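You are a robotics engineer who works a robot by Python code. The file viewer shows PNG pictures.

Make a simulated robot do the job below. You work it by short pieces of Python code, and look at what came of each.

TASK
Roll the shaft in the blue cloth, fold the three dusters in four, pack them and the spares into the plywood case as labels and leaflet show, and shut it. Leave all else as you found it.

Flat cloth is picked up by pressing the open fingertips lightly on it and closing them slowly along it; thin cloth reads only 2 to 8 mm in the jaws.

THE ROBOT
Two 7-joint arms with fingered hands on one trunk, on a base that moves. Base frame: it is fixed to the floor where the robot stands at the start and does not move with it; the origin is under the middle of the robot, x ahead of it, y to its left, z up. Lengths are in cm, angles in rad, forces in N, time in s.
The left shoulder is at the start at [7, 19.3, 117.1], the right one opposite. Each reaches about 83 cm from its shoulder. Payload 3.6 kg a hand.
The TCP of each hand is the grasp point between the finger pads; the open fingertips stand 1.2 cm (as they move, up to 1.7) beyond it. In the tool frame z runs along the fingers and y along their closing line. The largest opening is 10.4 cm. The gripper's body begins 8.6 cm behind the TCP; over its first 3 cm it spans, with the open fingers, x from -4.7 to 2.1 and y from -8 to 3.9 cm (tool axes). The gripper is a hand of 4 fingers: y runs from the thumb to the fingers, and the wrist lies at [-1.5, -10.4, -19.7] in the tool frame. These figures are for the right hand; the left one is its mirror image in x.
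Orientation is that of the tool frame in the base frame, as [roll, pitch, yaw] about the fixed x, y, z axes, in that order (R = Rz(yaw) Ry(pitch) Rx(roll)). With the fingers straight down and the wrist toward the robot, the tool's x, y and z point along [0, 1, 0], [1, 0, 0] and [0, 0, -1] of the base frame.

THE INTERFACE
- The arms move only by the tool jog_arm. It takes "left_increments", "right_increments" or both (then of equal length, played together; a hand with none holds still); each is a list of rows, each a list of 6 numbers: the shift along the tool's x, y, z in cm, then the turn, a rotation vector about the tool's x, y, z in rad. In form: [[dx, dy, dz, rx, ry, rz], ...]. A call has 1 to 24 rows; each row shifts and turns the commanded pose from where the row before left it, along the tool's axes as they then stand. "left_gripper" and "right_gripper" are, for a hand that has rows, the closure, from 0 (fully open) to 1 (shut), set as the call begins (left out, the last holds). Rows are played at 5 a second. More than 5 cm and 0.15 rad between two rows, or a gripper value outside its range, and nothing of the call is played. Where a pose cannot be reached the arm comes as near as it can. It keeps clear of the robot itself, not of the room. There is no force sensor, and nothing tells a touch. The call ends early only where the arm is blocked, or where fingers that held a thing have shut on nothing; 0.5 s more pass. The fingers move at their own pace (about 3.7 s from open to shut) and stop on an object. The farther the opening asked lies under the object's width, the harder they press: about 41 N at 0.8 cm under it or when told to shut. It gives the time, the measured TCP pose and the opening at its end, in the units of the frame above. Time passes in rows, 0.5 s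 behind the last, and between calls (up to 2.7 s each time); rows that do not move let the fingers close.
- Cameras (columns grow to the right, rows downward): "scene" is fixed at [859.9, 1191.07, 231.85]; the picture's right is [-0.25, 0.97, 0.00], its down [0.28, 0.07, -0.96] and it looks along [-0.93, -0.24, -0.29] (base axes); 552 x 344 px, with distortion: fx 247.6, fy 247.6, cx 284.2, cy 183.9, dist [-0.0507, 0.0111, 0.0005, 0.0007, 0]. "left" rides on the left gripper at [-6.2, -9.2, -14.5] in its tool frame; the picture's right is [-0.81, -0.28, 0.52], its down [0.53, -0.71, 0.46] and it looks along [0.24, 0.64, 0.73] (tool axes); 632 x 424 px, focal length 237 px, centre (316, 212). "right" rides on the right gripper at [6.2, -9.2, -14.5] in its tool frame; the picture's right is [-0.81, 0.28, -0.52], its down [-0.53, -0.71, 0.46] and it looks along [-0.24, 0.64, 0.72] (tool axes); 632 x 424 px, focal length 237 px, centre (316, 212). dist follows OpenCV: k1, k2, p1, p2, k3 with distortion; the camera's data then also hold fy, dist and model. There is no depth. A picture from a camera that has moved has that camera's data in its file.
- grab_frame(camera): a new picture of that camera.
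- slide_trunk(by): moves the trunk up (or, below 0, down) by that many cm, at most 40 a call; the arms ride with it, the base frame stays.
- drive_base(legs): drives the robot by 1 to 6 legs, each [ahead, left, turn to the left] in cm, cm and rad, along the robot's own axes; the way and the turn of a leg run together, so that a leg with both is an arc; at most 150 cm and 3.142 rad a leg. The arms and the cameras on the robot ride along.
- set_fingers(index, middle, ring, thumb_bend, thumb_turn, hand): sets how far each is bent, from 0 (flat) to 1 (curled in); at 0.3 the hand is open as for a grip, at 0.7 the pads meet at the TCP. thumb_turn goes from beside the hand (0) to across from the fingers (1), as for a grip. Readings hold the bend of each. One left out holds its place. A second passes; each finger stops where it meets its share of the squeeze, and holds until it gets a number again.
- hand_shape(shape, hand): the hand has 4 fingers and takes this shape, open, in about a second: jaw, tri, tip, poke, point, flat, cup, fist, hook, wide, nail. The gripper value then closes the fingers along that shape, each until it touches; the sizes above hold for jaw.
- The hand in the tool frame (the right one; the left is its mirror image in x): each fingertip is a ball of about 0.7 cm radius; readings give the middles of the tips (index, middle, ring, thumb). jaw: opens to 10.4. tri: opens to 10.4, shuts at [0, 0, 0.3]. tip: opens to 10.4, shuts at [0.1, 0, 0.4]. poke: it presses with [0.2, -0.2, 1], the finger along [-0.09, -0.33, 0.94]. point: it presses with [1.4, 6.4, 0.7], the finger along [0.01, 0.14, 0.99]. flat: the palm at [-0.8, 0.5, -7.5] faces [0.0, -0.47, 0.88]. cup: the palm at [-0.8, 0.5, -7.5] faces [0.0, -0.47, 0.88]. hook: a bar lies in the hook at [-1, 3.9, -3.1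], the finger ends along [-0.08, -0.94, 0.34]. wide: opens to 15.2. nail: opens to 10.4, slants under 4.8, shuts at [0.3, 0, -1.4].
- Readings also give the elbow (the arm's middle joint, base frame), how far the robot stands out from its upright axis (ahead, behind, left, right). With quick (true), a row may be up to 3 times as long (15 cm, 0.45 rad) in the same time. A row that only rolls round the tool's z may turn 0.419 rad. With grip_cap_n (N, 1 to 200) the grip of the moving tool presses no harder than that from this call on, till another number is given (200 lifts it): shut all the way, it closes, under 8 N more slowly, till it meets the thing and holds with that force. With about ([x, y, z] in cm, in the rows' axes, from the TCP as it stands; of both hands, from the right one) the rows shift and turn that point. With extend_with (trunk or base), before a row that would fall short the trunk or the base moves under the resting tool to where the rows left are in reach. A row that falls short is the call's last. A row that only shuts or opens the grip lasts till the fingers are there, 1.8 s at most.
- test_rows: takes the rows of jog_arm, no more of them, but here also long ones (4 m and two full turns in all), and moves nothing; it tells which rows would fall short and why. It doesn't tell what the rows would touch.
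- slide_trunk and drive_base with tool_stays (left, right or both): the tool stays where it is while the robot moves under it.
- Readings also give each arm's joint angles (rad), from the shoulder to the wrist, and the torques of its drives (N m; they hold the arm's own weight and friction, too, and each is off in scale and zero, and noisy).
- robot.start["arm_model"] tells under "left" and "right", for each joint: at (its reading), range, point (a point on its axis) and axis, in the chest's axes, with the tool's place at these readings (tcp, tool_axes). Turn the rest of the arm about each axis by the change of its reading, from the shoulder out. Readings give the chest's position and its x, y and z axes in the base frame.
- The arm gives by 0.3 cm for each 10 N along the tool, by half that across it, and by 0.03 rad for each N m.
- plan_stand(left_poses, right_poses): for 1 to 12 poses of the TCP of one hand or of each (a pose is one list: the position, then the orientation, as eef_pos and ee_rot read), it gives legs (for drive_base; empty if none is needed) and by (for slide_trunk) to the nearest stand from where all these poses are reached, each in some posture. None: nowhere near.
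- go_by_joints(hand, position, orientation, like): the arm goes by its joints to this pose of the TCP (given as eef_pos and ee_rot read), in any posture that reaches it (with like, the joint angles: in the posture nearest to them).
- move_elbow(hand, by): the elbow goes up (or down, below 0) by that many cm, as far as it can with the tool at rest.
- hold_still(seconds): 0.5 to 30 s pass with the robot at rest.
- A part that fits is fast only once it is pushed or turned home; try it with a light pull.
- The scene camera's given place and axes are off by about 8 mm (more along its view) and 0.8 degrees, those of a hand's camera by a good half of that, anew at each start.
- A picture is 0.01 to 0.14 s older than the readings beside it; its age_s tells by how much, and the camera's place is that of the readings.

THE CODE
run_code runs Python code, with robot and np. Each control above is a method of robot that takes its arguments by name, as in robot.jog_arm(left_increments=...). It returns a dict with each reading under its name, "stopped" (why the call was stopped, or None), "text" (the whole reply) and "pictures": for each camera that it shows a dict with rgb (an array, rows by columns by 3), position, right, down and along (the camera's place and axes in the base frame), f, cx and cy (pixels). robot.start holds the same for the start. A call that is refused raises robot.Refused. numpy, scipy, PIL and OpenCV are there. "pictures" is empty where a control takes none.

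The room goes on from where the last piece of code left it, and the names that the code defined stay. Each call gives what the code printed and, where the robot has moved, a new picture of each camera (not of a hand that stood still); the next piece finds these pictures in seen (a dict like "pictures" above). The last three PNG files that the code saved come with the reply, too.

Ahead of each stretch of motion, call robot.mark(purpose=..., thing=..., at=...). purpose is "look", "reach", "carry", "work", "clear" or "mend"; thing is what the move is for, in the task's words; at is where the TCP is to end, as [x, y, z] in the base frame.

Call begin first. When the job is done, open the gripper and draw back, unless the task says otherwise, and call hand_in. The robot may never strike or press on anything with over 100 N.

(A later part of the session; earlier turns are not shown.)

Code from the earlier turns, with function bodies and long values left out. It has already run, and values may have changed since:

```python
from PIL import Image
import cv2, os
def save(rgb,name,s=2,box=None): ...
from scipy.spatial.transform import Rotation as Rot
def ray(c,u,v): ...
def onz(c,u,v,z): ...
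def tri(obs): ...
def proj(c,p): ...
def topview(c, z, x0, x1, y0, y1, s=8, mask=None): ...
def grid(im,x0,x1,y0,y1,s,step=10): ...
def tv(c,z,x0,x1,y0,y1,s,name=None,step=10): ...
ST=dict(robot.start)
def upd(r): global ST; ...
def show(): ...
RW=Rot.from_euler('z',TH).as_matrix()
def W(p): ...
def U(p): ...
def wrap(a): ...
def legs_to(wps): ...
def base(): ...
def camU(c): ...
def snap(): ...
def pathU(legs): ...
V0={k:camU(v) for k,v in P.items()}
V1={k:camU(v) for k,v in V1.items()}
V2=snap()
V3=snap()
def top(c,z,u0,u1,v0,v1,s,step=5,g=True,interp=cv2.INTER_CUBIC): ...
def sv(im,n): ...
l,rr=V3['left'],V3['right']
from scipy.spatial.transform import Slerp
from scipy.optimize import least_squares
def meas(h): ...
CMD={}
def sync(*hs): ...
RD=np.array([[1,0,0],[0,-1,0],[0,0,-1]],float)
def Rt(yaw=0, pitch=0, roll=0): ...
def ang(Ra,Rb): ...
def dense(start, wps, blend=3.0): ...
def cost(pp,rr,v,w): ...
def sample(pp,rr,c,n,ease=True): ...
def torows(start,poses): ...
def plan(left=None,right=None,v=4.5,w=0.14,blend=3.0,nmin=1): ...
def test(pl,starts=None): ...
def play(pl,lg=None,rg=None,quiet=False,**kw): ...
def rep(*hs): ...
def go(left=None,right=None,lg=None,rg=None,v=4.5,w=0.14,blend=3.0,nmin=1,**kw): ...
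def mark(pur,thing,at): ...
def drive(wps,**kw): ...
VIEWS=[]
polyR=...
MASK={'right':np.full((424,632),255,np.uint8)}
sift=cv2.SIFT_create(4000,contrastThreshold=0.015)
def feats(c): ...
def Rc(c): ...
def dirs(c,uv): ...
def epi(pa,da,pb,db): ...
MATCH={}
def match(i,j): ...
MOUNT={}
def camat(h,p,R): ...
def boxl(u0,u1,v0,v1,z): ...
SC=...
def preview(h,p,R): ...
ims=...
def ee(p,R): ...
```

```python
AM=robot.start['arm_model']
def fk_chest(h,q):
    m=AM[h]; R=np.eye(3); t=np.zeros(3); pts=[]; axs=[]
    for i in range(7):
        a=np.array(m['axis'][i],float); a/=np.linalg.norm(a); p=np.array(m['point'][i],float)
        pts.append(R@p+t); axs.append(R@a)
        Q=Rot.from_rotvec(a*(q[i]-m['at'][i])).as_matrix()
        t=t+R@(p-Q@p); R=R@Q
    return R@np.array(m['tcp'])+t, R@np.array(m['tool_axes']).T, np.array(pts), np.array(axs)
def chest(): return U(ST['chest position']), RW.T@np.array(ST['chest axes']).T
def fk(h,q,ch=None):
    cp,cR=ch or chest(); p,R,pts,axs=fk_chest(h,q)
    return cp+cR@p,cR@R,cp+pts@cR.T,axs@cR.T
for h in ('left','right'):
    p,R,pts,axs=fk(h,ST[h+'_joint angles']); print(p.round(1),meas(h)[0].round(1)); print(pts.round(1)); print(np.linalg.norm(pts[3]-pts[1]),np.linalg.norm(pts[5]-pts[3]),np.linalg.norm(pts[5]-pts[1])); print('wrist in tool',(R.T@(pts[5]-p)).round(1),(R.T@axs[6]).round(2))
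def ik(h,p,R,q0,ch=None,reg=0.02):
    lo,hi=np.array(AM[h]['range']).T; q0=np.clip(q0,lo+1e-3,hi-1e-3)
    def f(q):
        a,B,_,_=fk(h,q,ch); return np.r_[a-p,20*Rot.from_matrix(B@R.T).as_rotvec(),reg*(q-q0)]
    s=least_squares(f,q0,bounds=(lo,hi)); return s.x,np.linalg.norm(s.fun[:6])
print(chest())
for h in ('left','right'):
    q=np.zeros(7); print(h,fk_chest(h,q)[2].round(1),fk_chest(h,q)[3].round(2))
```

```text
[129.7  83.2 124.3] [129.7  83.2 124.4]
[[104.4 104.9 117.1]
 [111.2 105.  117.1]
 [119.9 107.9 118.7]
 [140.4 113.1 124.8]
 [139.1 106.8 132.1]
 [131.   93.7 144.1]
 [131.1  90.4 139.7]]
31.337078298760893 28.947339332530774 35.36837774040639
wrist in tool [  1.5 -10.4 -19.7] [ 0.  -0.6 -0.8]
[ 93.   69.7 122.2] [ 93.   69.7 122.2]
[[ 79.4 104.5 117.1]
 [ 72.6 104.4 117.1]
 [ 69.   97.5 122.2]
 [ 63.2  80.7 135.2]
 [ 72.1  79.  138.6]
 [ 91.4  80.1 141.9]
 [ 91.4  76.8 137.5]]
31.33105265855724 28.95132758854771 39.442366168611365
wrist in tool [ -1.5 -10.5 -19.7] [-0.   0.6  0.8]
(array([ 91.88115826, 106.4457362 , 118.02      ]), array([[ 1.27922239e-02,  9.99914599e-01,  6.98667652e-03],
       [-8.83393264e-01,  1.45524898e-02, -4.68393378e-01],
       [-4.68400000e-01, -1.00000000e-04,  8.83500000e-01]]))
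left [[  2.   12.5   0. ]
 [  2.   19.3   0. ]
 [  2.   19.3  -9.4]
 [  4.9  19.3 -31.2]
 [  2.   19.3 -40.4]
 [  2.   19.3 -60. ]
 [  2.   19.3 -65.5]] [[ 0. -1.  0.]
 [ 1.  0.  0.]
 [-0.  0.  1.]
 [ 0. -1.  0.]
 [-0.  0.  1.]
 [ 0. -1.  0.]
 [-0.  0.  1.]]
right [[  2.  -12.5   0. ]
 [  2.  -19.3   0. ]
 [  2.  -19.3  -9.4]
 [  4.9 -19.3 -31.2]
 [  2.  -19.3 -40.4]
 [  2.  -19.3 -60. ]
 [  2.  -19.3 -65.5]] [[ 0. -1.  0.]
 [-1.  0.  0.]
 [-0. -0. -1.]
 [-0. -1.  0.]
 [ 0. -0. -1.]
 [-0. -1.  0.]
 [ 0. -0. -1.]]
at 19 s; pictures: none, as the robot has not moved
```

```python
def chest_at(u,v,hd=-90,fw=5.0,z=118.02,pit=0.4874):
    Rz=Rot.from_euler('z',hd,degrees=True).as_matrix()
    return np.array([u,v,0])+Rz@np.array([fw,0,z]), Rz@Rot.from_euler('y',pit).as_matrix()
def follow(h,poses,q0,ch):
    q=np.array(q0,float); out=[]
    for p,R in poses:
        q,e=ik(h,np.array(p,float),R,q,ch); out.append((q,e,fk(h,q,ch)[2][3]))
    return out
ch=chest_at(108,104)
for h,seq in (('left',[((140,66,118),Rt(0,10)),((125,56,112),Rt(-10,30)),((110,48,106),Rt(-25,45)),((111,40,100),Rt(0,20)),((111,38,89),Rt(0,15)),((111,50,95),Rt(0,10)),((111,64,87),Rt(0,0)),((120,70,86),Rt(0,0)),((120,70,86),Rt(-90,0))]),
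              ('right',[((105,62,118),Rt(0,10)),((95,64,112),Rt(0,20)),((88,68,104),Rt(0,20)),((100,70,90),Rt(0,0)),((100,70,86),Rt(0,0)),((100,70,86),Rt(45,0)),((100,70,86),Rt(90,0)),((100,50,86),Rt(90,0))])):
    for (q,e,el),(p,R) in zip(follow(h,seq,ST[h+'_joint angles'],ch),seq): print(h,p,q.round(2),round(e,2),el.round(0))
```

```text
left (140, 66, 118) [ 1.43  1.73 -0.21  2.33  1.62 -1.4   0.73] 0.0 [158.  99. 122.]
left (125, 56, 112) [ 1.22  0.69 -0.21  2.51  0.65 -1.73  0.64] 0.16 [147.  79. 101.]
left (110, 48, 106) [ 1.06  0.42 -0.56  2.23  0.2  -1.07  0.5 ] 0.0 [138.  79.  94.]
left (111, 40, 100) [ 1.32  0.13 -0.63  1.73  0.01 -1.53  0.64] 0.0 [130.  73.  98.]
left (111, 38, 89) [ 1.22  0.13 -0.67  1.5  -0.01 -1.29  0.68] 0.0 [129.  75.  96.]
left (111, 50, 95) [ 1.15  0.16 -0.66  2.02  0.03 -1.79  0.68] 0.0 [131.  76.  94.]
left (111, 64, 87) [ 0.83  0.24 -0.8   2.33 -0.06 -1.95  0.81] 0.0 [133.  85.  89.]
left (120, 70, 86) [ 0.46  0.2  -0.43  2.51 -0.12 -1.9   0.42] 2.64 [132.  95.  86.]
left (120, 70, 86) [ 0.62  0.33 -0.07  2.26  1.12 -1.97 -0.84] 0.0 [137.  90.  88.]
right (105, 62, 118) [ 2.65  0.56 -1.45  2.22 -1.73  1.69 -1.5 ] 0.0 [ 75.  74. 133.]
right (95, 64, 112) [ 2.35  0.9  -1.28  2.51 -1.95  1.77 -1.62] 2.88 [ 66.  77. 124.]
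right (88, 68, 104) [ 2.25  1.37 -1.44  2.51 -1.91  1.36 -2.  ] 7.85 [ 59.  88. 119.]
right (100, 70, 90) [ 1.54  0.64 -1.41  2.51 -2.54  1.94 -1.52] 2.64 [ 73.  74. 104.]
right (100, 70, 86) [ 1.44  0.69 -1.52  2.51 -2.76  1.84 -1.52] 1.42 [ 71.  76. 102.]
right (100, 70, 86) [ 1.47  1.04 -1.47  2.51 -2.51  1.07 -2.36] 0.19 [ 63.  82. 107.]
right (100, 70, 86) [ 2.5   0.72 -2.57  2.32 -1.99  0.22 -3.  ] 1.48 [ 69.  74. 125.]
right (100, 50, 86) [ 2.44  0.49 -2.57  1.82 -1.91  0.02 -3.  ] 7.18 [ 76.  70. 125.]
at 19 s; pictures: none, as the robot has not moved
```

```python
mark('reach','the shaft',(146,80,124))
drive([(108,108,-90)])
r=upd(robot.slide_trunk(by=10,tool_stays='both')); sync(); print(r['text']); print(chest()); rep()
```

```text
base [108.6 108.3 -90.1]
clock: 23.8
left_eef_pos: [112.21, 122.27, 124.33]
left_ee_rot: [-3.14, 0.0, 0.328]
left_width: 10.36
left_shape: jaw
left_bend: [0.3, 0.3, 0.3, 0.3, 0.97]
left_fingertips: [[-0.58, 5.8, 0.35], [1.06, 5.86, 0.36], [2.75, 6.02, 0.01], [0.03, -5.92, 0.22]]
left_joint angles: [1.593, 1.951, -0.747, 2.306, 1.777, -1.365, 0.461]
left_joint torques: [1.91, 3.3, 6.3, -2.27, -0.22, 0.57, 0.08]
left_elbow: [111.9, 159.0, 132.4]
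right_eef_pos: [81.58, 98.05, 122.08]
right_ee_rot: [-3.14, 0.0, 0.33]
right_width: 10.36
right_shape: jaw
right_bend: [0.3, 0.3, 0.3, 0.3, 0.97]
right_fingertips: [[0.56, 5.81, 0.36], [-1.13, 5.94, 0.39], [-2.77, 5.93, 0.07], [-0.02, -5.9, 0.2]]
right_joint angles: [2.337, 0.433, -1.632, 2.032, -1.733, 1.52, -1.536]
right_joint torques: [12.86, 0.67, 5.59, -3.11, -0.38, -0.03, -0.04]
right_elbow: [48.7, 100.6, 142.3]
trunk travel left (down, up): [-50.4, 3.2]
robot x, y, heading: [67.45, 137.79, -1.241]
stands out: [50.0, 26.0, 56.0, 35.0]
chest position: [67.79, 136.53, 128.53]
chest axes: [[0.3126, -0.9151, -0.2547], [0.9463, 0.3233, 0.0], [0.0823, -0.241, 0.967]]
(array([108.54652437, 107.02138594, 128.53      ]), array([[-2.35831141e-03,  1.00000041e+00, -6.45746452e-04],
       [-9.67016654e-01, -2.39898907e-03, -2.54664236e-01],
       [-2.54700000e-01,  0.00000000e+00,  9.67000000e-01]]))
left at [145.9   79.08 124.33] err [0. 0. 0.] rot err [0. 0. 0.] w 10.36 q [ 1.59  1.95 -0.75  2.31  1.78 -1.36  0.46] elb [158. 114. 132.]
right at [109.06  66.15 122.08] err [0. 0. 0.] rot err [0. 0. 0.] w 10.36 q [ 2.34  0.43 -1.63  2.03 -1.73  1.52 -1.54] elb [ 79.  79. 142.]
at 24 s; pictures: scene, right, left
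```

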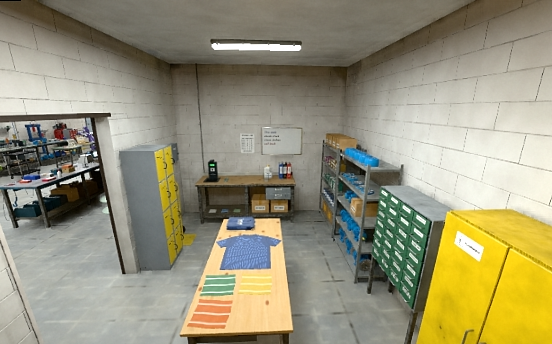

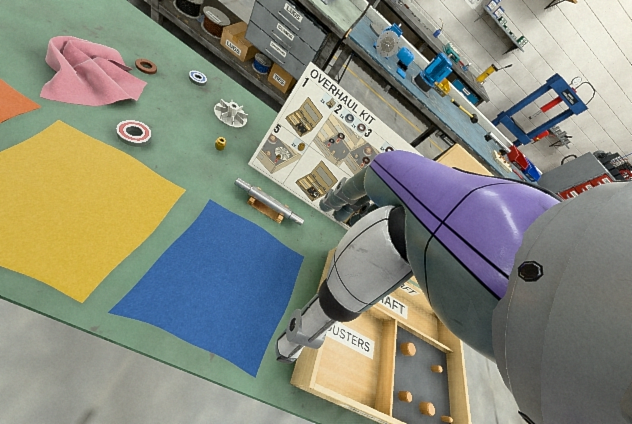

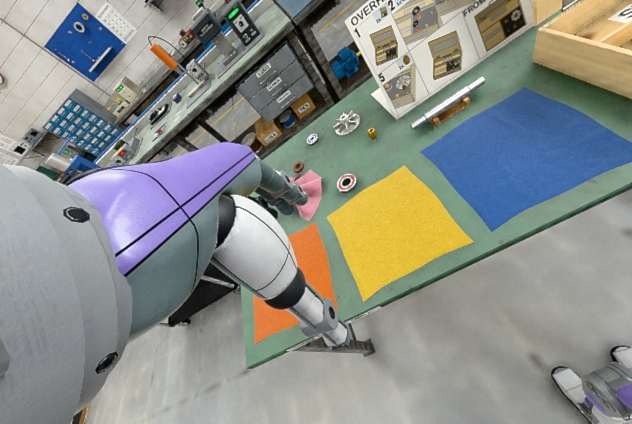

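```python
def addviews(tag,hands=('left','right')):
    V=snap()
    for h in hands:
        if h in V:
            c=dict(V[h]); c['hand']=h; c['stand']=tuple(ST['robot x, y, heading']); c['tag']=tag; c['tool']=meas(h); c['tips']=np.array(ST[h+'_fingertips']); VIEWS.append(c); V[h]=c
    return V
V4=addviews('V4')
tp,tR=np.array([88,70,108.]),Rt(0,15)
for q0 in ([0.6,0.7,-0.8,1.9,0.3,-1.4,0.7],[0.8,1.1,-0.8,1.9,0.8,-1.4,0.7],[1.2,1.2,-1.2,1.9,1.2,-1.4,1.0]):
    q,e=ik('right',tp,tR,np.array(q0)); print(q.round(2),e,fk('right',q)[2][3].round(0))
    qa=np.array(ST['right_joint angles'])
    print(np.array([fk('right',qa+(q-qa)*s)[0] for s in np.linspace(0,1,8)]).round(0).tolist())
```

```text
[ 1.65  1.32 -1.5   2.51  0.69 -1.25  1.32] 2.9718681436549823 [ 60.  95. 126.]
[[109.0, 66.0, 122.0], [115.0, 74.0, 121.0], [119.0, 77.0, 126.0], [119.0, 74.0, 132.0], [114.0, 67.0, 133.0], [105.0, 61.0, 127.0], [96.0, 61.0, 118.0], [88.0, 68.0, 108.0]]
[ 1.67  1.32 -1.52  2.51  0.69 -1.25  1.32] 2.9718640090905946 [ 60.  95. 126.]
[[109.0, 66.0, 122.0], [115.0, 74.0, 121.0], [119.0, 77.0, 126.0], [119.0, 74.0, 132.0], [114.0, 67.0, 133.0], [105.0, 61.0, 127.0], [96.0, 61.0, 117.0], [88.0, 68.0, 108.0]]
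[ 1.73  1.32 -1.59  2.51  0.68 -1.24  1.34] 2.971851166907102 [ 60.  95. 127.]
[[109.0, 66.0, 122.0], [115.0, 74.0, 120.0], [119.0, 77.0, 125.0], [119.0, 74.0, 131.0], [114.0, 67.0, 133.0], [106.0, 61.0, 127.0], [96.0, 61.0, 117.0], [88.0, 68.0, 108.0]]
at 24 s; pictures: none, as the robot has not moved
```

```python
tp,tR=np.array([84,62,105.]),Rt(12,0)
q,e=ik('right',tp,tR,np.array([0.9,0.9,-0.9,1.9,0.6,-1.4,0.8])); print(q.round(2),e,fk('right',q)[2][3].round(0))
qa=np.array(ST['right_joint angles'])
print(np.array([fk('right',qa+(q-qa)*s)[0] for s in np.linspace(0,1,8)]).round(0).tolist())
def byj(h,p,R,like):
    e_=ee(p,R); r=upd(robot.go_by_joints(hand=h,position=e_[:3],orientation=e_[3:],like=[float(x) for x in like])); 
    CMD[h]=(np.array(p,float),R); rep(h); return r
pl=plan(left=[((132,62,113),Rt(-10,15)),((110,48,106),Rt(-25,42))],blend=10)
print(test(pl))
if e<0.3:
    mark('reach','the blue cloth',tp)
    byj('right',tp,tR,q)
```

```text
[ 0.99  1.12 -0.69  2.12  0.97 -1.28  0.61] 1.8937186099101175e-05 [ 62.  93. 118.]
[[109.0, 66.0, 122.0], [118.0, 74.0, 122.0], [122.0, 76.0, 132.0], [118.0, 69.0, 141.0], [109.0, 58.0, 140.0], [99.0, 50.0, 130.0], [90.0, 52.0, 116.0], [84.0, 62.0, 105.0]]
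every row is in reach
left fingertips at the last pose, as now bent (base frame): [[87.4, 76.8, 109.7], [89.0, 76.5, 109.7], [90.8, 76.5, 110.1], [88.9, 85.4, 101.9]]
right at [ 84.05  62.01 104.99] err [ 0.05  0.01 -0.01] rot err [-0.001 -0.002  0.002] w 10.38 q [ 0.97  1.11 -0.67  2.11  0.96 -1.28  0.6 ] elb [ 62.  93. 118.]
at 28 s; pictures: scene, right
```

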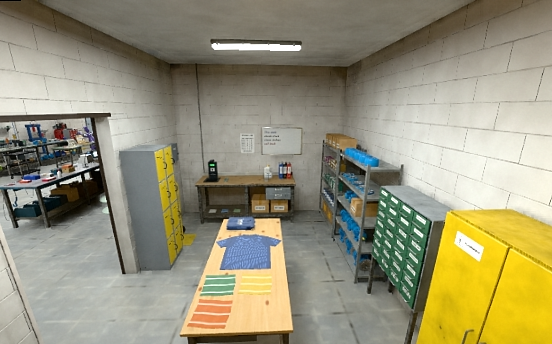

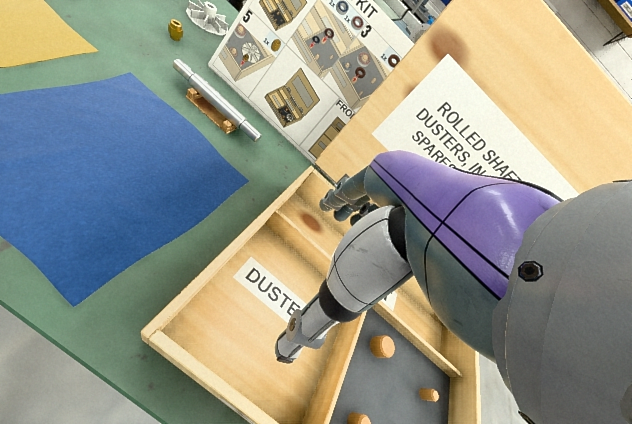

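```python
V5=addviews('V5',('right',))
mark('reach','the shaft',(110,48,106))
go(left=[((132,62,113),Rt(-10,15)),((110,48,106),Rt(-25,42))],blend=10)
```

```text
left at [110.05  48.   105.98] err [ 0.05 -0.   -0.02] rot err [-0.    -0.004 -0.003] w 10.36 q [ 1.1   0.6  -1.08  1.79 -0.04 -0.65  1.06] elb [143.  84. 111.]
at 31 s; pictures: scene, left
```

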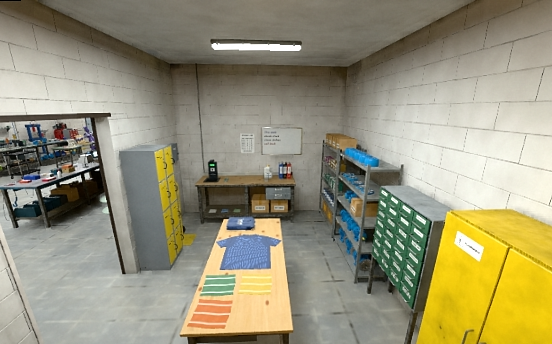

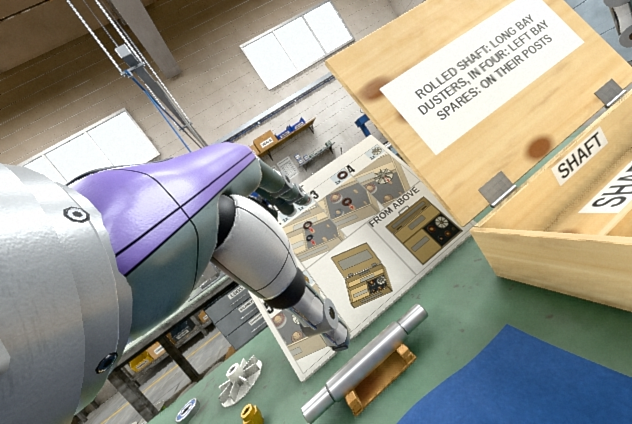

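```python
V6=addviews('V6',('left',))
for c in VIEWS[:8]:
    c.setdefault('tag','V%d'%c['stand'])
print([(i,c['tag'],c['hand']) for i,c in enumerate(VIEWS)])
from skimage import measure
```

```text
[(0, 'V0', 'left'), (1, 'V0', 'right'), (2, 'V1', 'left'), (3, 'V1', 'right'), (4, 'V2', 'left'), (5, 'V2', 'right'), (6, 'V3', 'left'), (7, 'V3', 'right'), (8, 'V4', 'left'), (9, 'V4', 'right'), (10, 'V5', 'right'), (11, 'V6', 'left')]
Traceback (most recent call last):
  File "code18", line 6, in <module>
    from skimage import measure
ModuleNotFoundError: No module named 'skimage'
at 31 s; pictures: none, as the robot has not moved
```

```python
from scipy.ndimage import map_coordinates, distance_transform_edt
def score(rgb,col):
    f=np.asarray(rgb).astype(np.float32); R_,G_,B_=f[...,0],f[...,1],f[...,2]; s=R_+G_+B_+10
    return {'blue':(B_-G_)/s,'yel':(R_-B_)/s,'ora':(R_-G_)/s,'pink':(R_-G_)/s}[col]
def outline(c,col,center):
    key='o_'+col
    if key in c: return c[key]
    f=np.asarray(c['rgb']).astype(np.float32)
    sc={'blue':f[...,2]-f[...,1],'yel':f[...,0]-f[...,2],'ora':f[...,0]-f[...,1]}[col]
    n=score(c['rgb'],col); m=(n>{'blue':0.05,'yel':0.15,'ora':0.1}[col]).astype(np.uint8)
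    m[MASK[c['hand']]==0]=0
    k,lab,st,_=cv2.connectedComponentsWithStats(m)
    best=None
    for i in range(1,k):
        if st[i,4]<400: continue
        ys,xs=np.nonzero(lab==i); p=onz(c,xs.mean(),ys.mean(),85.5)
        if np.linalg.norm(p[:2]-center)<13 and (best is None or st[i,4]>st[best,4]): best=i
    if best is None: c[key]=None; return None
    m=(lab==best).astype(np.uint8); m=cv2.morphologyEx(m,cv2.MORPH_CLOSE,np.ones((3,3)))
    inn=cv2.erode(m,np.ones((5,5))).astype(np.float32); out=(1-cv2.dilate(m,np.ones((5,5)))).astype(np.float32)*cv2.dilate(m,np.ones((11,11)))
    g=lambda a:cv2.GaussianBlur(a,(0,0),4)
    mid=0.5*(g(sc*inn)/(g(inn)+1e-6)+g(sc*out)/(g(out)+1e-6))
    d=np.where(cv2.dilate(m,np.ones((5,5)))>0,cv2.GaussianBlur(sc,(0,0),0.6)-mid,-50); d[inn>0]=np.maximum(d[inn>0],20)
    big=(cv2.resize(d.astype(np.float32),None,fx=4,fy=4,interpolation=cv2.INTER_LINEAR)>0)
    sd=(distance_transform_edt(~big)-distance_transform_edt(big))/4
    cs=max(cv2.findContours(big.astype(np.uint8),cv2.RETR_EXTERNAL,cv2.CHAIN_APPROX_NONE)[0],key=len)[:,0,:]
    pts=(cs[::16]+0.5)/4-0.5
    val=cv2.erode(MASK[c['hand']],np.ones((11,11)),borderValue=0)>0
    pts=pts[val[pts[:,1].round().astype(int).clip(0,423),pts[:,0].round().astype(int).clip(0,631)]]
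    c[key]=(pts,sd.astype(np.float32),val); return c[key]
CEN={'blue':(110.5,58),'yel':(142,58),'ora':(174,57)}
for c in VIEWS[6:]:
    print(c['tag'],c['hand'],[(col,None if outline(c,col,ce) is None else len(outline(c,col,ce)[0])) for col,ce in CEN.items()])
# leaflet plane warp
def warp(c,O,a,b,wa,wb,s):
    A,B=np.meshgrid(np.arange(int(wa*s))/s,np.arange(int(wb*s))/s)
    pts=O+A.reshape(-1,1)*a+B.reshape(-1,1)*b
    uv=proj(c,pts); uv[(pts-c['position'])@c['along']<=0]=-10
    uv=uv.reshape(A.shape+(2,)).astype(np.float32)
    im=cv2.remap(np.asarray(c['rgb']).astype(np.uint8),uv[...,0],uv[...,1],cv2.INTER_CUBIC)
    m=cv2.remap(MASK[c['hand']],uv[...,0],uv[...,1],cv2.INTER_NEAREST)
    return im,m,uv
print('TL',tri([(VIEWS[6],744/2.5,140/2.5),(VIEWS[7],662/2.5,22/2.5),(VIEWS[9],311,62)]))
print('BL',tri([(VIEWS[6],350,141),(VIEWS[7],205,122),(VIEWS[10],208,64),(VIEWS[11],303,382)]))
```

```text
V3 left [('blue', 95), ('yel', 41), ('ora', 20)]
V3 right [('blue', 125), ('yel', 63), ('ora', None)]
V4 left [('blue', 107), ('yel', 87), ('ora', 15)]
V4 right [('blue', 106), ('yel', 94), ('ora', None)]
V5 right [('blue', 125), ('yel', 35), ('ora', None)]
V6 left [('blue', 58), ('yel', None), ('ora', None)]
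TL (array([121.34,  14.59, 112.26]), [0.21, 0.37, 0.57])
BL (array([121.58,  28.63,  85.99]), [0.97, 0.32, 0.9, 0.26])
at 31 s; pictures: none, as the robot has not moved
```

```python
LO=np.array([121.5,14.5,112.3]); La=np.array([-1.,0,0]); Lb=np.array([0,14.1,-26.3]); Lb/=np.linalg.norm(Lb)
def pfeats(c,key,O,a,b,wa,wb,s):
    if key not in c:
        im,m,uv=warp(c,O,a,b,wa,wb,s); m=cv2.erode(m,np.ones((9,9)))
        kp,de=sift.detectAndCompute(cv2.GaussianBlur(cv2.cvtColor(im,cv2.COLOR_RGB2GRAY),(0,0),1.5),m)
        if de is None or len(kp)<3: c[key]=None
        else:
            xy=np.array([k.pt for k in kp])-0.25; px=proj(c,O+xy[:,:1]/s*a+xy[:,1:]/s*b)
            c[key]=(xy/s,px,np.sqrt(de/de.sum(1,keepdims=True)).astype(np.float32))
    return c[key]
PM={}
def pmatch(i,j):
    if (i,j) in PM: return PM[i,j]
    A=pfeats(VIEWS[i],'lf',LO,La,Lb,42,29.7,12); B=pfeats(VIEWS[j],'lf',LO,La,Lb,42,29.7,12); out=None
    if A is not None and B is not None:
        g=[(m.queryIdx,m.trainIdx) for m,n in cv2.BFMatcher().knnMatch(A[2],B[2],k=2) if m.distance<0.8*n.distance and np.linalg.norm(A[0][m.queryIdx]-B[0][m.trainIdx])<2.5]
        if len(g)>=8:
            g=np.array(g); H,ok=cv2.findHomography(A[0][g[:,0]],B[0][g[:,1]],cv2.RANSAC,0.2)
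            if H is not None and ok.sum()>=8: g=g[ok[:,0]>0]; out=(A[1][g[:,0]],B[1][g[:,1]])
    PM[i,j]=out; return out
CAL={'left':np.zeros(6),'right':np.zeros(6)}; SERR={}
def fix(c,cal=None,se=None):
    x=(cal or CAL)[c['hand']]; R=Rc(c); d=dict(c)
    R2=R@Rot.from_rotvec(x[:3]).as_matrix(); p=c['position']+R@x[3:]
    if se is not None:
        Z=Rot.from_euler('z',se[2]).as_matrix(); o=np.array([c['position'][0],c['position'][1]+45,0]); p=o+Z@(p-o)+[se[0],se[1],0]; R2=Z@R2
    d['position']=p; d['right'],d['down'],d['along']=R2.T; return d
def onplane(c,uv,O,n):
    d=dirs(c,uv)@Rc(c).T; return c['position']+d*(((O-c['position'])@n)/(d@n))[:,None]
def calibrate(idx,ref,cols=('blue','yel','ora'),extra=None,okcloth=None):
    stands=sorted(set(str(VIEWS[i]['stand']) for i in idx)); stands.remove(str(VIEWS[ref]['stand']))
    pairs=[(i,j) for i in idx for j in idx if i<j]
    gm=[(i,j,*match(i,j)) for i,j in pairs]; gm=[g for g in gm if len(g[2])>=15]
    lm=[(i,j,*pmatch(i,j)) for i,j in pairs if i>=6 and pmatch(i,j) is not None]
    print('general',[(g[0],g[1],len(g[2])) for g in gm]); print('leaf',[(g[0],g[1],len(g[2])) for g in lm])
    def cams(x):
        cal={'left':x[:6],'right':x[6:12]}; se={s:x[16+3*k:19+3*k] for k,s in enumerate(stands)}
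        return {i:fix(VIEWS[i],cal,se.get(str(VIEWS[i]['stand']))) for i in idx}
    x=np.zeros(16+3*len(stands)); x[:6]=CAL['left']; x[6:12]=CAL['right']; x[12]=85.6
    for it in range(3):
        C=cams(x); om=[]
        for i in idx:
            for j in idx:
                if i==j or min(i,j)<6: continue
                for col in cols:
                    if okcloth and not (okcloth(i,col) and okcloth(j,col)): continue
                    a,b=outline(VIEWS[i],col,CEN[col]),outline(VIEWS[j],col,CEN[col])
                    if a is None or b is None or len(a[0])==0: continue
                    uv=proj(C[j],onplane(C[i],a[0],np.array([0,0,x[12]]),np.array([0,0,1.])))
                    ok=(uv[:,0]>4)&(uv[:,0]<627)&(uv[:,1]>4)&(uv[:,1]<419); ok[ok]=b[2][uv[ok,1].astype(int),uv[ok,0].astype(int)]
                    if ok.sum()>5: om.append((i,j,a[0][ok][::2],b[1]))
        def f(x,parts=False):
            C=cams(x); r1=[epi(C[i]['position'],dirs(C[i],A)@Rc(C[i]).T,C[j]['position'],dirs(C[j],B)@Rc(C[j]).T) for i,j,A,B in gm]
            n=np.cross(La,Lb)+x[13]*La+x[14]*Lb; O=LO+21*La+15*Lb+x[15]*np.cross(La,Lb)
            r2=[(proj(C[j],onplane(C[i],A,O,n))-B).ravel()*0.7 for i,j,A,B in lm]
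            r3=[]
            for i,j,A,sd in om:
                uv=proj(C[j],onplane(C[i],A,np.array([0,0,x[12]]),np.array([0,0,1.])))
                r3.append(0.7*map_coordinates(sd,[(uv[:,1]+.5)*4-.5,(uv[:,0]+.5)*4-.5],order=1,mode='nearest'))
            pr=np.r_[x[0:3]/0.008,x[3:6]/0.3,x[6:9]/0.008,x[9:12]/0.3,(x[16:].reshape(-1,3)/[0.3,0.3,0.003]).ravel()]*0.7
            r4=extra(C,x) if extra else np.zeros(0)
            rs=[np.concatenate(r) if len(r) else np.zeros(0) for r in (r1,r2,r3)]+[r4,pr]
            return rs if parts else np.concatenate(rs)
        s=least_squares(f,x,loss='soft_l1',f_scale=0.5,x_scale=np.r_[[.01]*3,[.3]*3,[.01]*3,[.3]*3,.3,.01,.01,.3,[.3,.3,.003]*len(stands)],max_nfev=30); x=s.x
    print('med',[np.median(np.abs(r)).round(2) for r in f(x,True) if len(r)])
    sd=np.sqrt(np.diag(np.linalg.inv(s.jac.T@s.jac)))*0.5
    print('L',x[:6].round(4),'\nR',x[6:12].round(4),'\nh',x[12:16].round(3),'\nsd',sd[:13].round(4)); print({s_:x[16+3*k:19+3*k].round(3) for k,s_ in enumerate(stands)})
    return x
x=calibrate(list(range(len(VIEWS))),11)
```

```text
general [(0, 1, 18), (0, 3, 37), (1, 6, 58), (1, 8, 64), (2, 3, 31), (2, 5, 59), (4, 5, 47), (6, 7, 125), (6, 8, 587), (6, 9, 164), (6, 10, 60), (6, 11, 78), (7, 8, 84), (7, 9, 557), (7, 10, 180), (7, 11, 96), (8, 9, 107), (8, 10, 40), (8, 11, 39), (9, 10, 118), (9, 11, 32), (10, 11, 146)]
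leaf [(6, 7, 237), (6, 8, 179), (6, 9, 194), (6, 10, 157), (6, 11, 127), (7, 8, 182), (7, 9, 286), (7, 10, 232), (7, 11, 138), (8, 9, 156), (8, 10, 123), (8, 11, 59), (9, 10, 173), (9, 11, 41), (10, 11, 101)]
med [np.float64(0.14), np.float64(0.13), np.float32(0.19), np.float64(0.5)]
L [-1.2700e-02  1.4000e-03 -6.2000e-03  2.1305e+00  5.3520e-01 -3.1180e-01] 
R [ 0.0024 -0.0037  0.0043  0.5116  1.6121  0.8178] 
h [8.3542e+01 9.0000e-03 3.7000e-02 1.3760e+00] 
sd [0.0005 0.0002 0.0002 0.0247 0.0171 0.0168 0.0003 0.0004 0.0003 0.0174
 0.0205 0.012  0.0192]
{'0': array([-0.137,  0.076, -0.002]), '1': array([ 0.208,  0.047, -0.003]), '2': array([-0.229,  0.001,  0.003]), '3': array([-0.152, -0.026,  0.   ])}
at 31 s; pictures: none, as the robot has not moved
```

```python
import inspect
def calibrate(idx,ref,cols=('blue','yel','ora'),extra=None,okcloth=None,wt=0.25,verbose=True):
    stands=sorted(set(str(VIEWS[i]['stand']) for i in idx)); stands.remove(str(VIEWS[ref]['stand']))
    pairs=[(i,j) for i in idx for j in idx if i<j]
    gm=[(i,j,*match(i,j)) for i,j in pairs]; gm=[(i,j,A[::max(1,len(A)//80)],B[::max(1,len(A)//80)]) for i,j,A,B in gm if len(A)>=15]
    lm=[(i,j,*pmatch(i,j)) for i,j in pairs if i>=6 and pmatch(i,j) is not None]; lm=[(i,j,A[::max(1,len(A)//40)],B[::max(1,len(A)//40)]) for i,j,A,B in lm]
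    def cams(x):
        cal={'left':x[:6],'right':x[6:12]}; se={s:x[16+3*k:19+3*k] for k,s in enumerate(stands)}
        return {i:fix(VIEWS[i],cal,se.get(str(VIEWS[i]['stand']))) for i in idx}
    x=np.zeros(16+3*len(stands)); x[:6]=CAL['left']; x[6:12]=CAL['right']; x[12]=85.3
    rob=lambda r:np.sign(r)*np.sqrt(np.log1p((r/0.5)**2))
    for it in range(3):
        C=cams(x); om=[]
        for i in idx:
            for j in idx:
                if i==j or min(i,j)<6: continue
                for col in cols:
                    if okcloth and not (okcloth(i,col) and okcloth(j,col)): continue
                    a,b=outline(VIEWS[i],col,CEN[col]),outline(VIEWS[j],col,CEN[col])
                    if a is None or b is None or len(a[0])==0: continue
                    uv=proj(C[j],onplane(C[i],a[0],np.array([0,0,x[12]]),np.array([0,0,1.])))
                    ok=(uv[:,0]>4)&(uv[:,0]<627)&(uv[:,1]>4)&(uv[:,1]<419); ok[ok]=b[2][uv[ok,1].astype(int),uv[ok,0].astype(int)]
                    if ok.sum()>5: om.append((i,j,a[0][ok][::3],b[1].astype(float)))
        def f(x,parts=False):
            C=cams(x); r1=[epi(C[i]['position'],dirs(C[i],A)@Rc(C[i]).T,C[j]['position'],dirs(C[j],B)@Rc(C[j]).T) for i,j,A,B in gm]
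            n=np.cross(La,Lb)+x[13]*La+x[14]*Lb; O=LO+21*La+15*Lb+x[15]*np.cross(La,Lb)
            r2=[(proj(C[j],onplane(C[i],A,O,n))-B).ravel() for i,j,A,B in lm]
            r3=[]
            for i,j,A,sd in om:
                uv=proj(C[j],onplane(C[i],A,np.array([0,0,x[12]]),np.array([0,0,1.])))
                r3.append(map_coordinates(sd,[(uv[:,1]+.5)*4-.5,(uv[:,0]+.5)*4-.5],order=1,mode='nearest'))
            pr=np.r_[x[0:3]/0.006,x[3:6]/0.25,x[6:9]/0.006,x[9:12]/0.25,(x[16:].reshape(-1,3)/[0.2,0.2,0.003]).ravel()]
            r4=extra(C,x) if extra else np.zeros(0)
            rs=[np.concatenate(r) if len(r) else np.zeros(0) for r in (r1,r2,r3)]
            return rs+[r4,pr] if parts else np.concatenate([wt*rob(r) for r in rs]+[r4,pr])
        s=least_squares(f,x,x_scale=np.r_[[.01]*3,[.3]*3,[.01]*3,[.3]*3,.3,.01,.01,.3,[.3,.3,.003]*len(stands)],max_nfev=30); x=s.x
    print('med',[np.median(np.abs(r)).round(2) for r in f(x,True) if len(r)])
    sd=np.sqrt(np.diag(np.linalg.inv(s.jac.T@s.jac)))
    print('L',x[:6].round(4),'\nR',x[6:12].round(4),'\nh',x[12:16].round(3),'\nsd',sd[:13].round(4)); print({s_:x[16+3*k:19+3*k].round(3) for k,s_ in enumerate(stands)})
    return x
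np.set_printoptions(suppress=True,linewidth=160)
x=calibrate(list(range(len(VIEWS))),11)
CAL={'left':x[:6].copy(),'right':x[6:12].copy()}
def tipsview(c,s=6,box=None):
    d=fix(c); p,R=c['tool']; T=p+c['tips']@R.T; uv=proj(d,T); uv0=proj(c,T)
    if box is None: box=(int(uv[:,0].min()-30),int(uv[:,1].min()-30),int(uv[:,0].max()+30),int(uv[:,1].max()+30))
    im=np.array(Image.fromarray(np.asarray(c['rgb']).astype(np.uint8)).crop(box).resize(((box[2]-box[0])*s,(box[3]-box[1])*s),Image.BICUBIC))
    for q,q0,t in zip(uv,uv0,T):
        r=0.7*236.6/((t-d['position'])@d['along'])
        cv2.circle(im,tuple(((q-box[:2]+.5)*s).astype(int).tolist()),int(r*s),(255,0,0),1)
        cv2.circle(im,tuple(((q0-box[:2]+.5)*s).astype(int).tolist()),int(r*s),(255,255,0),1)
    return im
sv(np.hstack([tipsview(VIEWS[8],5,(250,165,370,375)),tipsview(VIEWS[9],5,(262,165,382,375))]),'a.png')
```

```text
med [np.float64(0.2), np.float64(0.3), np.float64(0.28), np.float64(0.23)]
L [-0.0062  0.0045 -0.0026  0.5621  0.0961 -0.1768] 
R [-0.0008  0.0012  0.0094  0.4172  0.0657  0.1188] 
h [84.906  0.017  0.037  0.935] 
sd [0.002  0.0011 0.0009 0.1499 0.0946 0.074  0.001  0.0019 0.0015 0.0882 0.1474 0.0807 0.1414]
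{'0': array([-0.004, -0.003, -0.   ]), '1': array([ 0.008,  0.005, -0.   ]), '2': array([-0.006,  0.   ,  0.   ]), '3': array([-0.079,  0.077,  0.001])}
at 31 s; pictures: a.png
```

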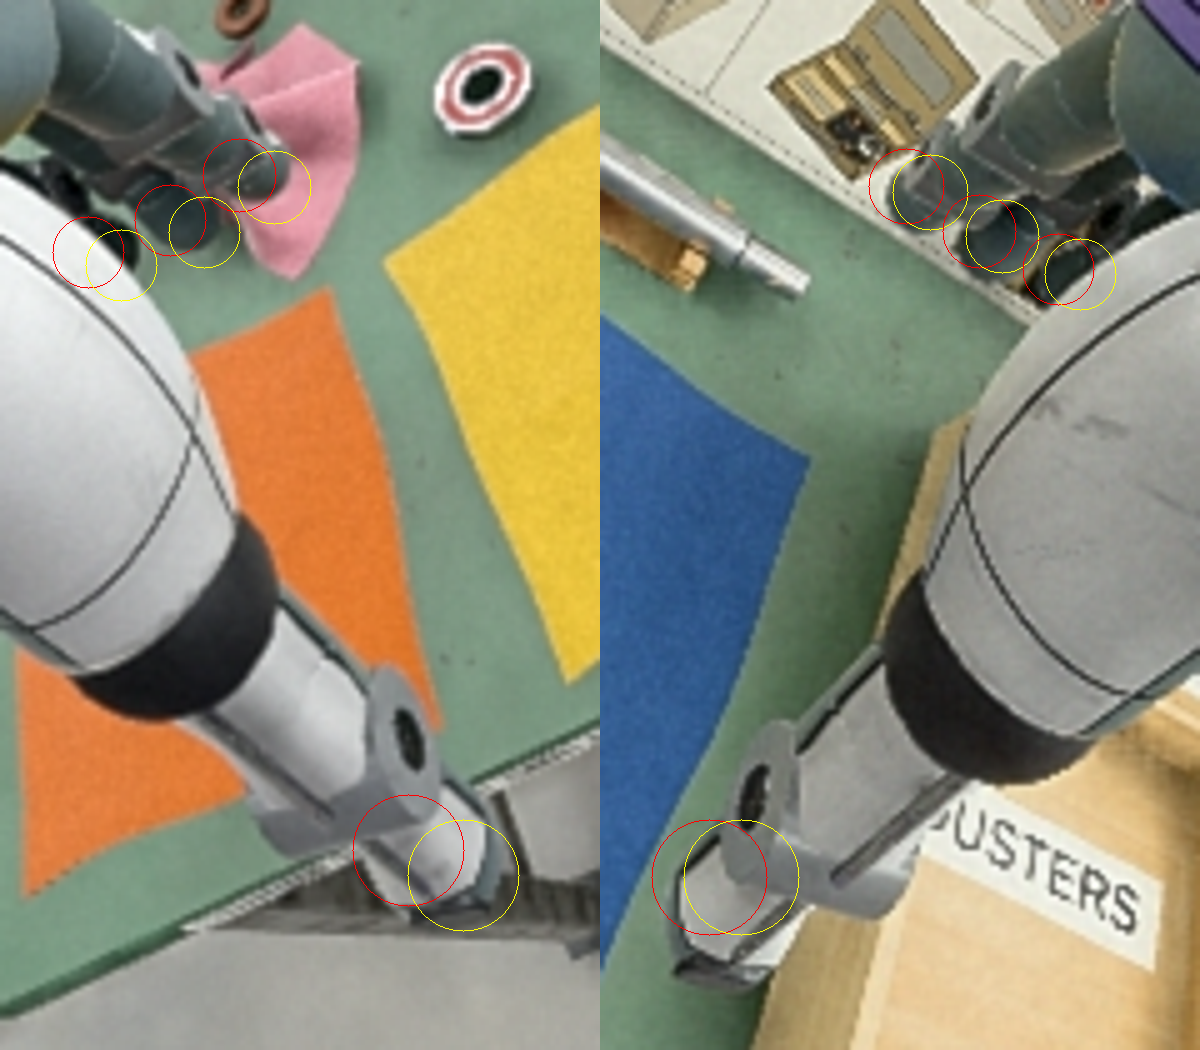

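```python
def crop(c,box,s):
    rgb=c['rgb'] if isinstance(c,dict) else c
    im=np.array(Image.fromarray(np.asarray(rgb).astype(np.uint8)).crop(box).resize((int((box[2]-box[0])*s),int((box[3]-box[1])*s)),Image.BICUBIC))
    st=10 if s>=5 else 20
    for x in range((box[0]//st+1)*st,box[2],st):
        X=int((x-box[0]+.5)*s); cv2.line(im,(X,0),(X,6),(255,0,255),1); cv2.putText(im,str(x),(X-11,17),0,.36,(255,0,255),1)
    for y in range((box[1]//st+1)*st,box[3],st):
        Y=int((y-box[1]+.5)*s); cv2.line(im,(0,Y),(6,Y),(255,0,255),1); cv2.putText(im,str(y),(8,Y+4),0,.36,(255,0,255),1)
    return im
gam=lambda a:(255*(np.asarray(a)/255.)**0.6)
Lm=gam(VIEWS[2]['rgb']); Rm=gam(VIEWS[1]['rgb'])[:,::-1]
sv(np.vstack([np.hstack([crop(Lm,(250,165,320,235),9),crop(Rm,(250,165,320,235),9)]),np.hstack([crop(Lm,(295,295,365,370),9),crop(Rm,(295,295,365,370),9)])]),'a.png')
for i in (8,9):
    c=VIEWS[i]; p,R=c['tool']; print(proj(c,p+c['tips']@R.T).round(1), ((p+c['tips']@R.T-c['position'])@c['along']).round(1))
```

```text
[[304.3 202. ]
 [290.3 211.1]
 [273.9 217.7]
 [342.2 339.5]] [21.8 22.3 22.5 14.3]
[[327.6 202.9]
 [342.1 211.8]
 [357.5 219.5]
 [289.7 339.9]] [21.9 22.4 22.5 14.3]
at 31 s; pictures: a.png
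```

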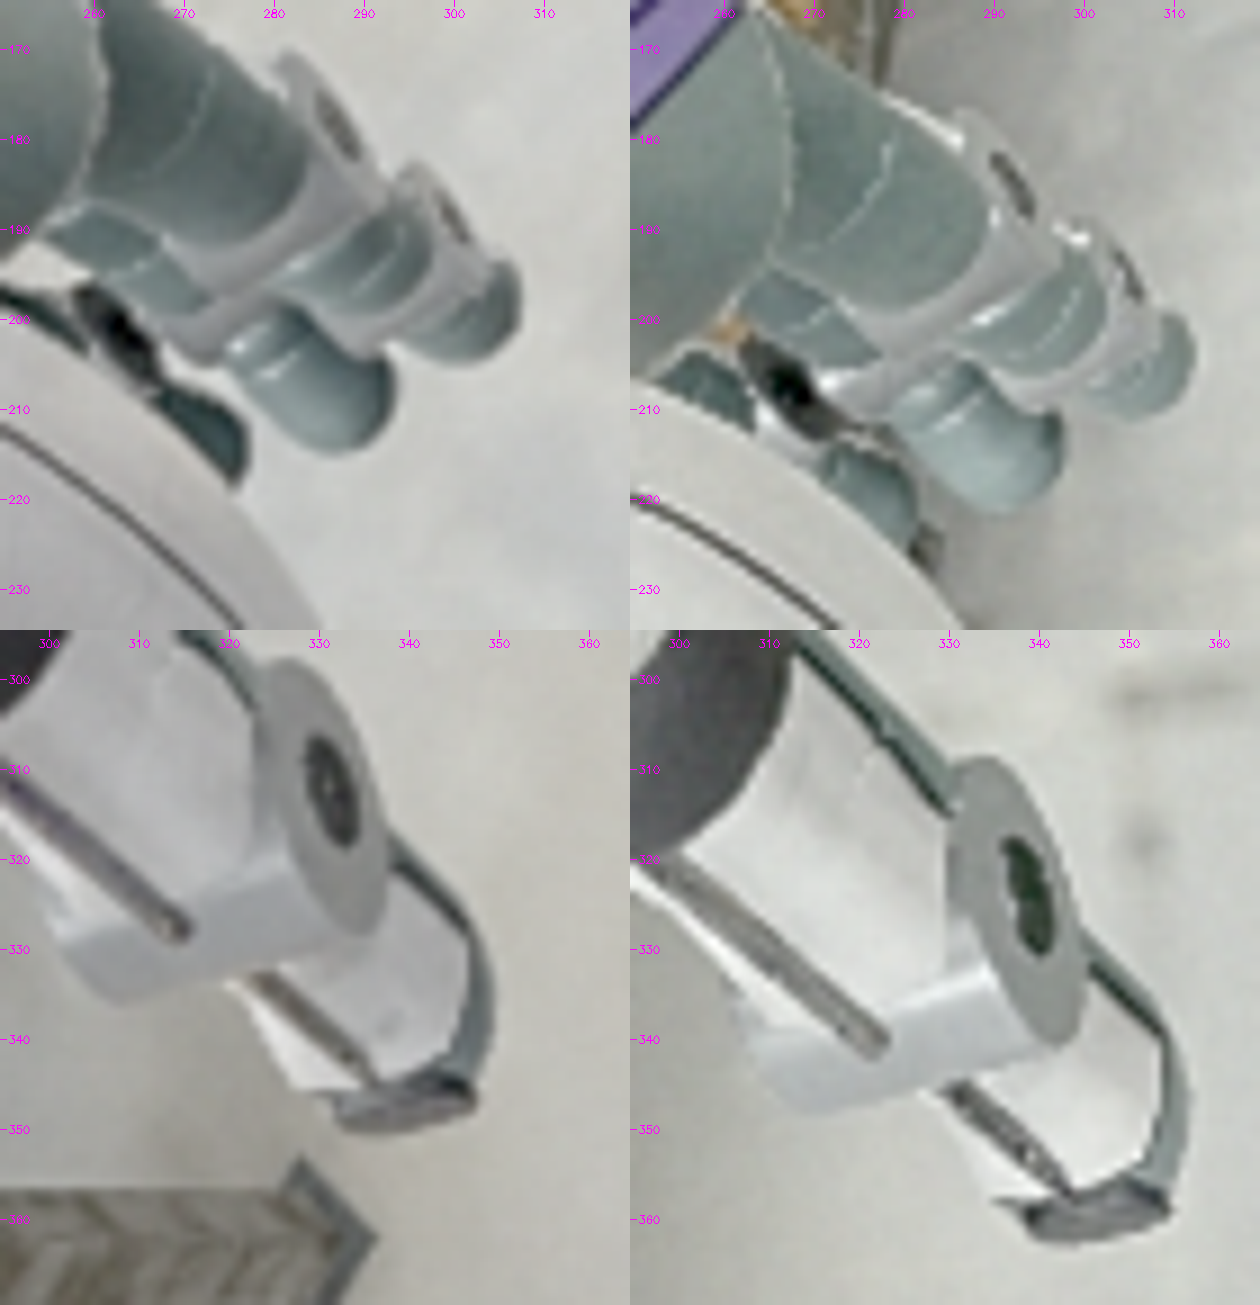

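```python
NOM={}
for h,sg in (('left',-1),('right',1)):
    ts=[];Ms=[]
    for c in VIEWS:
        if c['hand']==h and 'tool' in c:
            p,R=c['tool']; ts.append(R.T@(c['position']-p)); Ms.append(R.T@Rc(c))
    NOM[h]=(np.mean(ts,0),Rot.from_matrix(np.array(Ms)).mean().as_matrix()); print(h,np.round(ts,2))
TIPS={'left':np.array([[-0.58,5.82,0.35],[1.09,5.9,0.37],[0.02,-5.91,0.21]]),'right':np.array([[0.58,5.82,0.35],[-1.09,5.9,0.37],[-0.02,-5.91,0.21]])}
TOBS={'left':np.array([[300.8,198.3],[286.5,207.8],[338.8,337.3]]),'right':np.array([[325.5,204.2],[340.4,214.6],[285.5,349.3]])}
def toolcam(h,x):
    t,M=NOM[h]; c=dict(hand=h,position=t,right=M[:,0],down=M[:,1],along=M[:,2],f=236.6,cx=316.,cy=212.); return fix(c,{h:x})
def tipres(x):
    a=proj(toolcam('left',x[:6]),TIPS['left'])-TOBS['left']; b=(proj(toolcam('right',x[6:12]),TIPS['right'])-TOBS['right'])*[-1,1]
    return np.r_[((a+b)/2/np.array([[1.],[1.],[2.5]])).ravel(),((a-b)/0.7).ravel()]
def calibrate(idx,cols=('blue','yel','ora'),okcloth=None,wt=0.5,hobs=None):
    stands=sorted(set(str(VIEWS[i]['stand']) for i in idx)); ns=len(stands); nv=len(idx)
    pairs=[(i,j) for i in idx for j in idx if i<j]
    gm=[(i,j,*match(i,j)) for i,j in pairs]; gm=[(i,j,A[::max(1,len(A)//60)],B[::max(1,len(A)//60)]) for i,j,A,B in gm if len(A)>=15]
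    lm=[(i,j,*pmatch(i,j)) for i,j in pairs if i>=6 and pmatch(i,j) is not None]; lm=[(i,j,A[::max(1,len(A)//30)],B[::max(1,len(A)//30)]) for i,j,A,B in lm]
    o2=16+3*ns
    def cams(x):
        se={s:x[16+3*k:19+3*k] for k,s in enumerate(stands)}
        return {i:fix(VIEWS[i],{VIEWS[i]['hand']:(x[:6] if VIEWS[i]['hand']=='left' else x[6:12])+x[o2+6*k:o2+6*k+6]},se[str(VIEWS[i]['stand'])]) for k,i in enumerate(idx)}
    x=np.zeros(o2+6*nv); x[:6]=CAL['left']; x[6:12]=CAL['right']; x[12]=85.3
    sg=np.r_[[.006]*3,[.35]*3,[.006]*3,[.35]*3,1e3,1,1,10,[.1,.1,.001]*ns,([.0012]*3+[.05]*3)*nv]; x0=np.zeros(len(x)); x0[12]=85
    if hobs: x0[12],sg[12]=hobs
    rob=lambda r:np.sign(r)*np.sqrt(np.log1p((r/0.4)**2))
    for it in range(2):
        C=cams(x); om=[]
        for i in idx:
            for j in idx:
                if i==j or min(i,j)<6: continue
                for col in cols:
                    if okcloth and not (okcloth(i,col) and okcloth(j,col)): continue
                    a,b=outline(VIEWS[i],col,CEN[col]),outline(VIEWS[j],col,CEN[col])
                    if a is None or b is None or len(a[0])==0: continue
                    uv=proj(C[j],onplane(C[i],a[0],np.array([0,0,x[12]]),np.array([0,0,1.])))
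                    ok=(uv[:,0]>4)&(uv[:,0]<627)&(uv[:,1]>4)&(uv[:,1]<419); ok[ok]=b[2][uv[ok,1].astype(int),uv[ok,0].astype(int)]
                    if ok.sum()>5:
                        if 'sd'+col not in VIEWS[j]: VIEWS[j]['sd'+col]=cv2.GaussianBlur(b[1],(0,0),2).astype(float)
                        om.append((i,j,a[0][ok][::4],VIEWS[j]['sd'+col]))
        def f(x,parts=False):
            C=cams(x); r1=[epi(C[i]['position'],dirs(C[i],A)@Rc(C[i]).T,C[j]['position'],dirs(C[j],B)@Rc(C[j]).T) for i,j,A,B in gm]
            n=np.cross(La,Lb)+x[13]*La+x[14]*Lb; O=LO+21*La+15*Lb+x[15]*np.cross(La,Lb)
            r2=[(proj(C[j],onplane(C[i],A,O,n))-B).ravel() for i,j,A,B in lm]
            r3=[]
            for i,j,A,sd in om:
                uv=proj(C[j],onplane(C[i],A,np.array([0,0,x[12]]),np.array([0,0,1.])))
                r3.append(map_coordinates(sd,[(uv[:,1]+.5)*4-.5,(uv[:,0]+.5)*4-.5],order=1,mode='nearest'))
            rs=[np.concatenate(r) if len(r) else np.zeros(0) for r in (r1,r2,r3)]
            return rs+[tipres(x),(x-x0)/sg] if parts else np.concatenate([wt*rob(r) for r in rs]+[tipres(x),(x-x0)/sg])
        s=least_squares(f,x,x_scale=np.minimum(sg,.3),max_nfev=15); x=s.x
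    pr=f(x,True); print('med',[np.median(np.abs(r)).round(2) for r in pr if len(r)],'tips',pr[3].round(1))
    sd=np.sqrt(np.diag(np.linalg.inv(s.jac.T@s.jac)))
    print('L',x[:6].round(4),'\nR',x[6:12].round(4),'\nh',x[12:16].round(3),'\nsd',sd[:13].round(4)); print(x[16:o2].reshape(-1,3).round(3)); print(x[o2:].reshape(-1,6).round(3))
    return x,cams(x)
x,CC=calibrate(list(range(len(VIEWS))))
CAL={'left':x[:6].copy(),'right':x[6:12].copy()}
```

```text
left [[ -6.31  -9.19 -14.49]
 [ -6.31  -9.17 -14.49]]
right [[  6.3   -9.16 -14.56]
 [  6.31  -9.12 -14.55]]
med [np.float64(0.11), np.float64(0.17), np.float64(0.14), np.float64(0.29), np.float64(0.12)] tips [-0.   0.7  0.3 -0.2 -0.8 -1.3  0.3 -0.8 -0.1  0.6 -0.   0.3]
L [-0.0071  0.0036 -0.0032  0.2346  0.1555 -0.0739] 
R [ 0.0013  0.0016  0.0081  0.1426 -0.2005  0.1742] 
h [84.964  0.014  0.034  0.938] 
sd [0.0015 0.0011 0.0009 0.0519 0.0597 0.0882 0.0012 0.0015 0.0012 0.0515 0.0585 0.0832 0.1117]
[[ 0.021 -0.034  0.   ]
 [-0.001 -0.005 -0.   ]
 [ 0.007  0.004 -0.   ]
 [-0.005 -0.     0.   ]
 [-0.022  0.035 -0.   ]]
[[ 0.    -0.     0.    -0.001 -0.002 -0.001]
 [-0.    -0.     0.    -0.001  0.002  0.002]
 [ 0.    -0.     0.    -0.    -0.002 -0.   ]
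 [ 0.    -0.     0.     0.001 -0.001 -0.   ]
 [-0.     0.    -0.     0.002  0.002  0.002]
 [-0.    -0.    -0.    -0.    -0.001 -0.001]
 [ 0.001 -0.    -0.    -0.002 -0.012 -0.005]
 [-0.    -0.001 -0.     0.001  0.006 -0.018]
 [ 0.     0.001  0.     0.001 -0.007 -0.006]
 [-0.001 -0.    -0.    -0.017  0.014  0.016]
 [ 0.002  0.002  0.     0.011 -0.011 -0.013]
 [-0.001  0.    -0.     0.003  0.021  0.01 ]]
at 31 s; pictures: none, as the robot has not moved
```

```python
H0=85.0
nL=np.cross(La,Lb)+x[13]*La+x[14]*Lb; nL/=np.linalg.norm(nL); OL=LO+21*La+15*Lb+x[15]*np.cross(La,Lb)
La2=La-(La@nL)*nL; La2/=np.linalg.norm(La2); Lb2=np.cross(nL,La2); LO2=OL-22*La2-16*Lb2
a=warp(CC[11],LO2,La2,Lb2,44,32,30)[0]; b=warp(CC[10],LO2,La2,Lb2,44,32,30)[0]
sv(a,'a.png'); sv(b,'b.png')
sv(np.vstack([np.hstack([crop(VIEWS[11],(290,290,440,424),5),crop(VIEWS[10],(150,30,300,164),5)])]),'c.png')
```

```text
at 31 s; pictures: a.png, b.png, c.png
```

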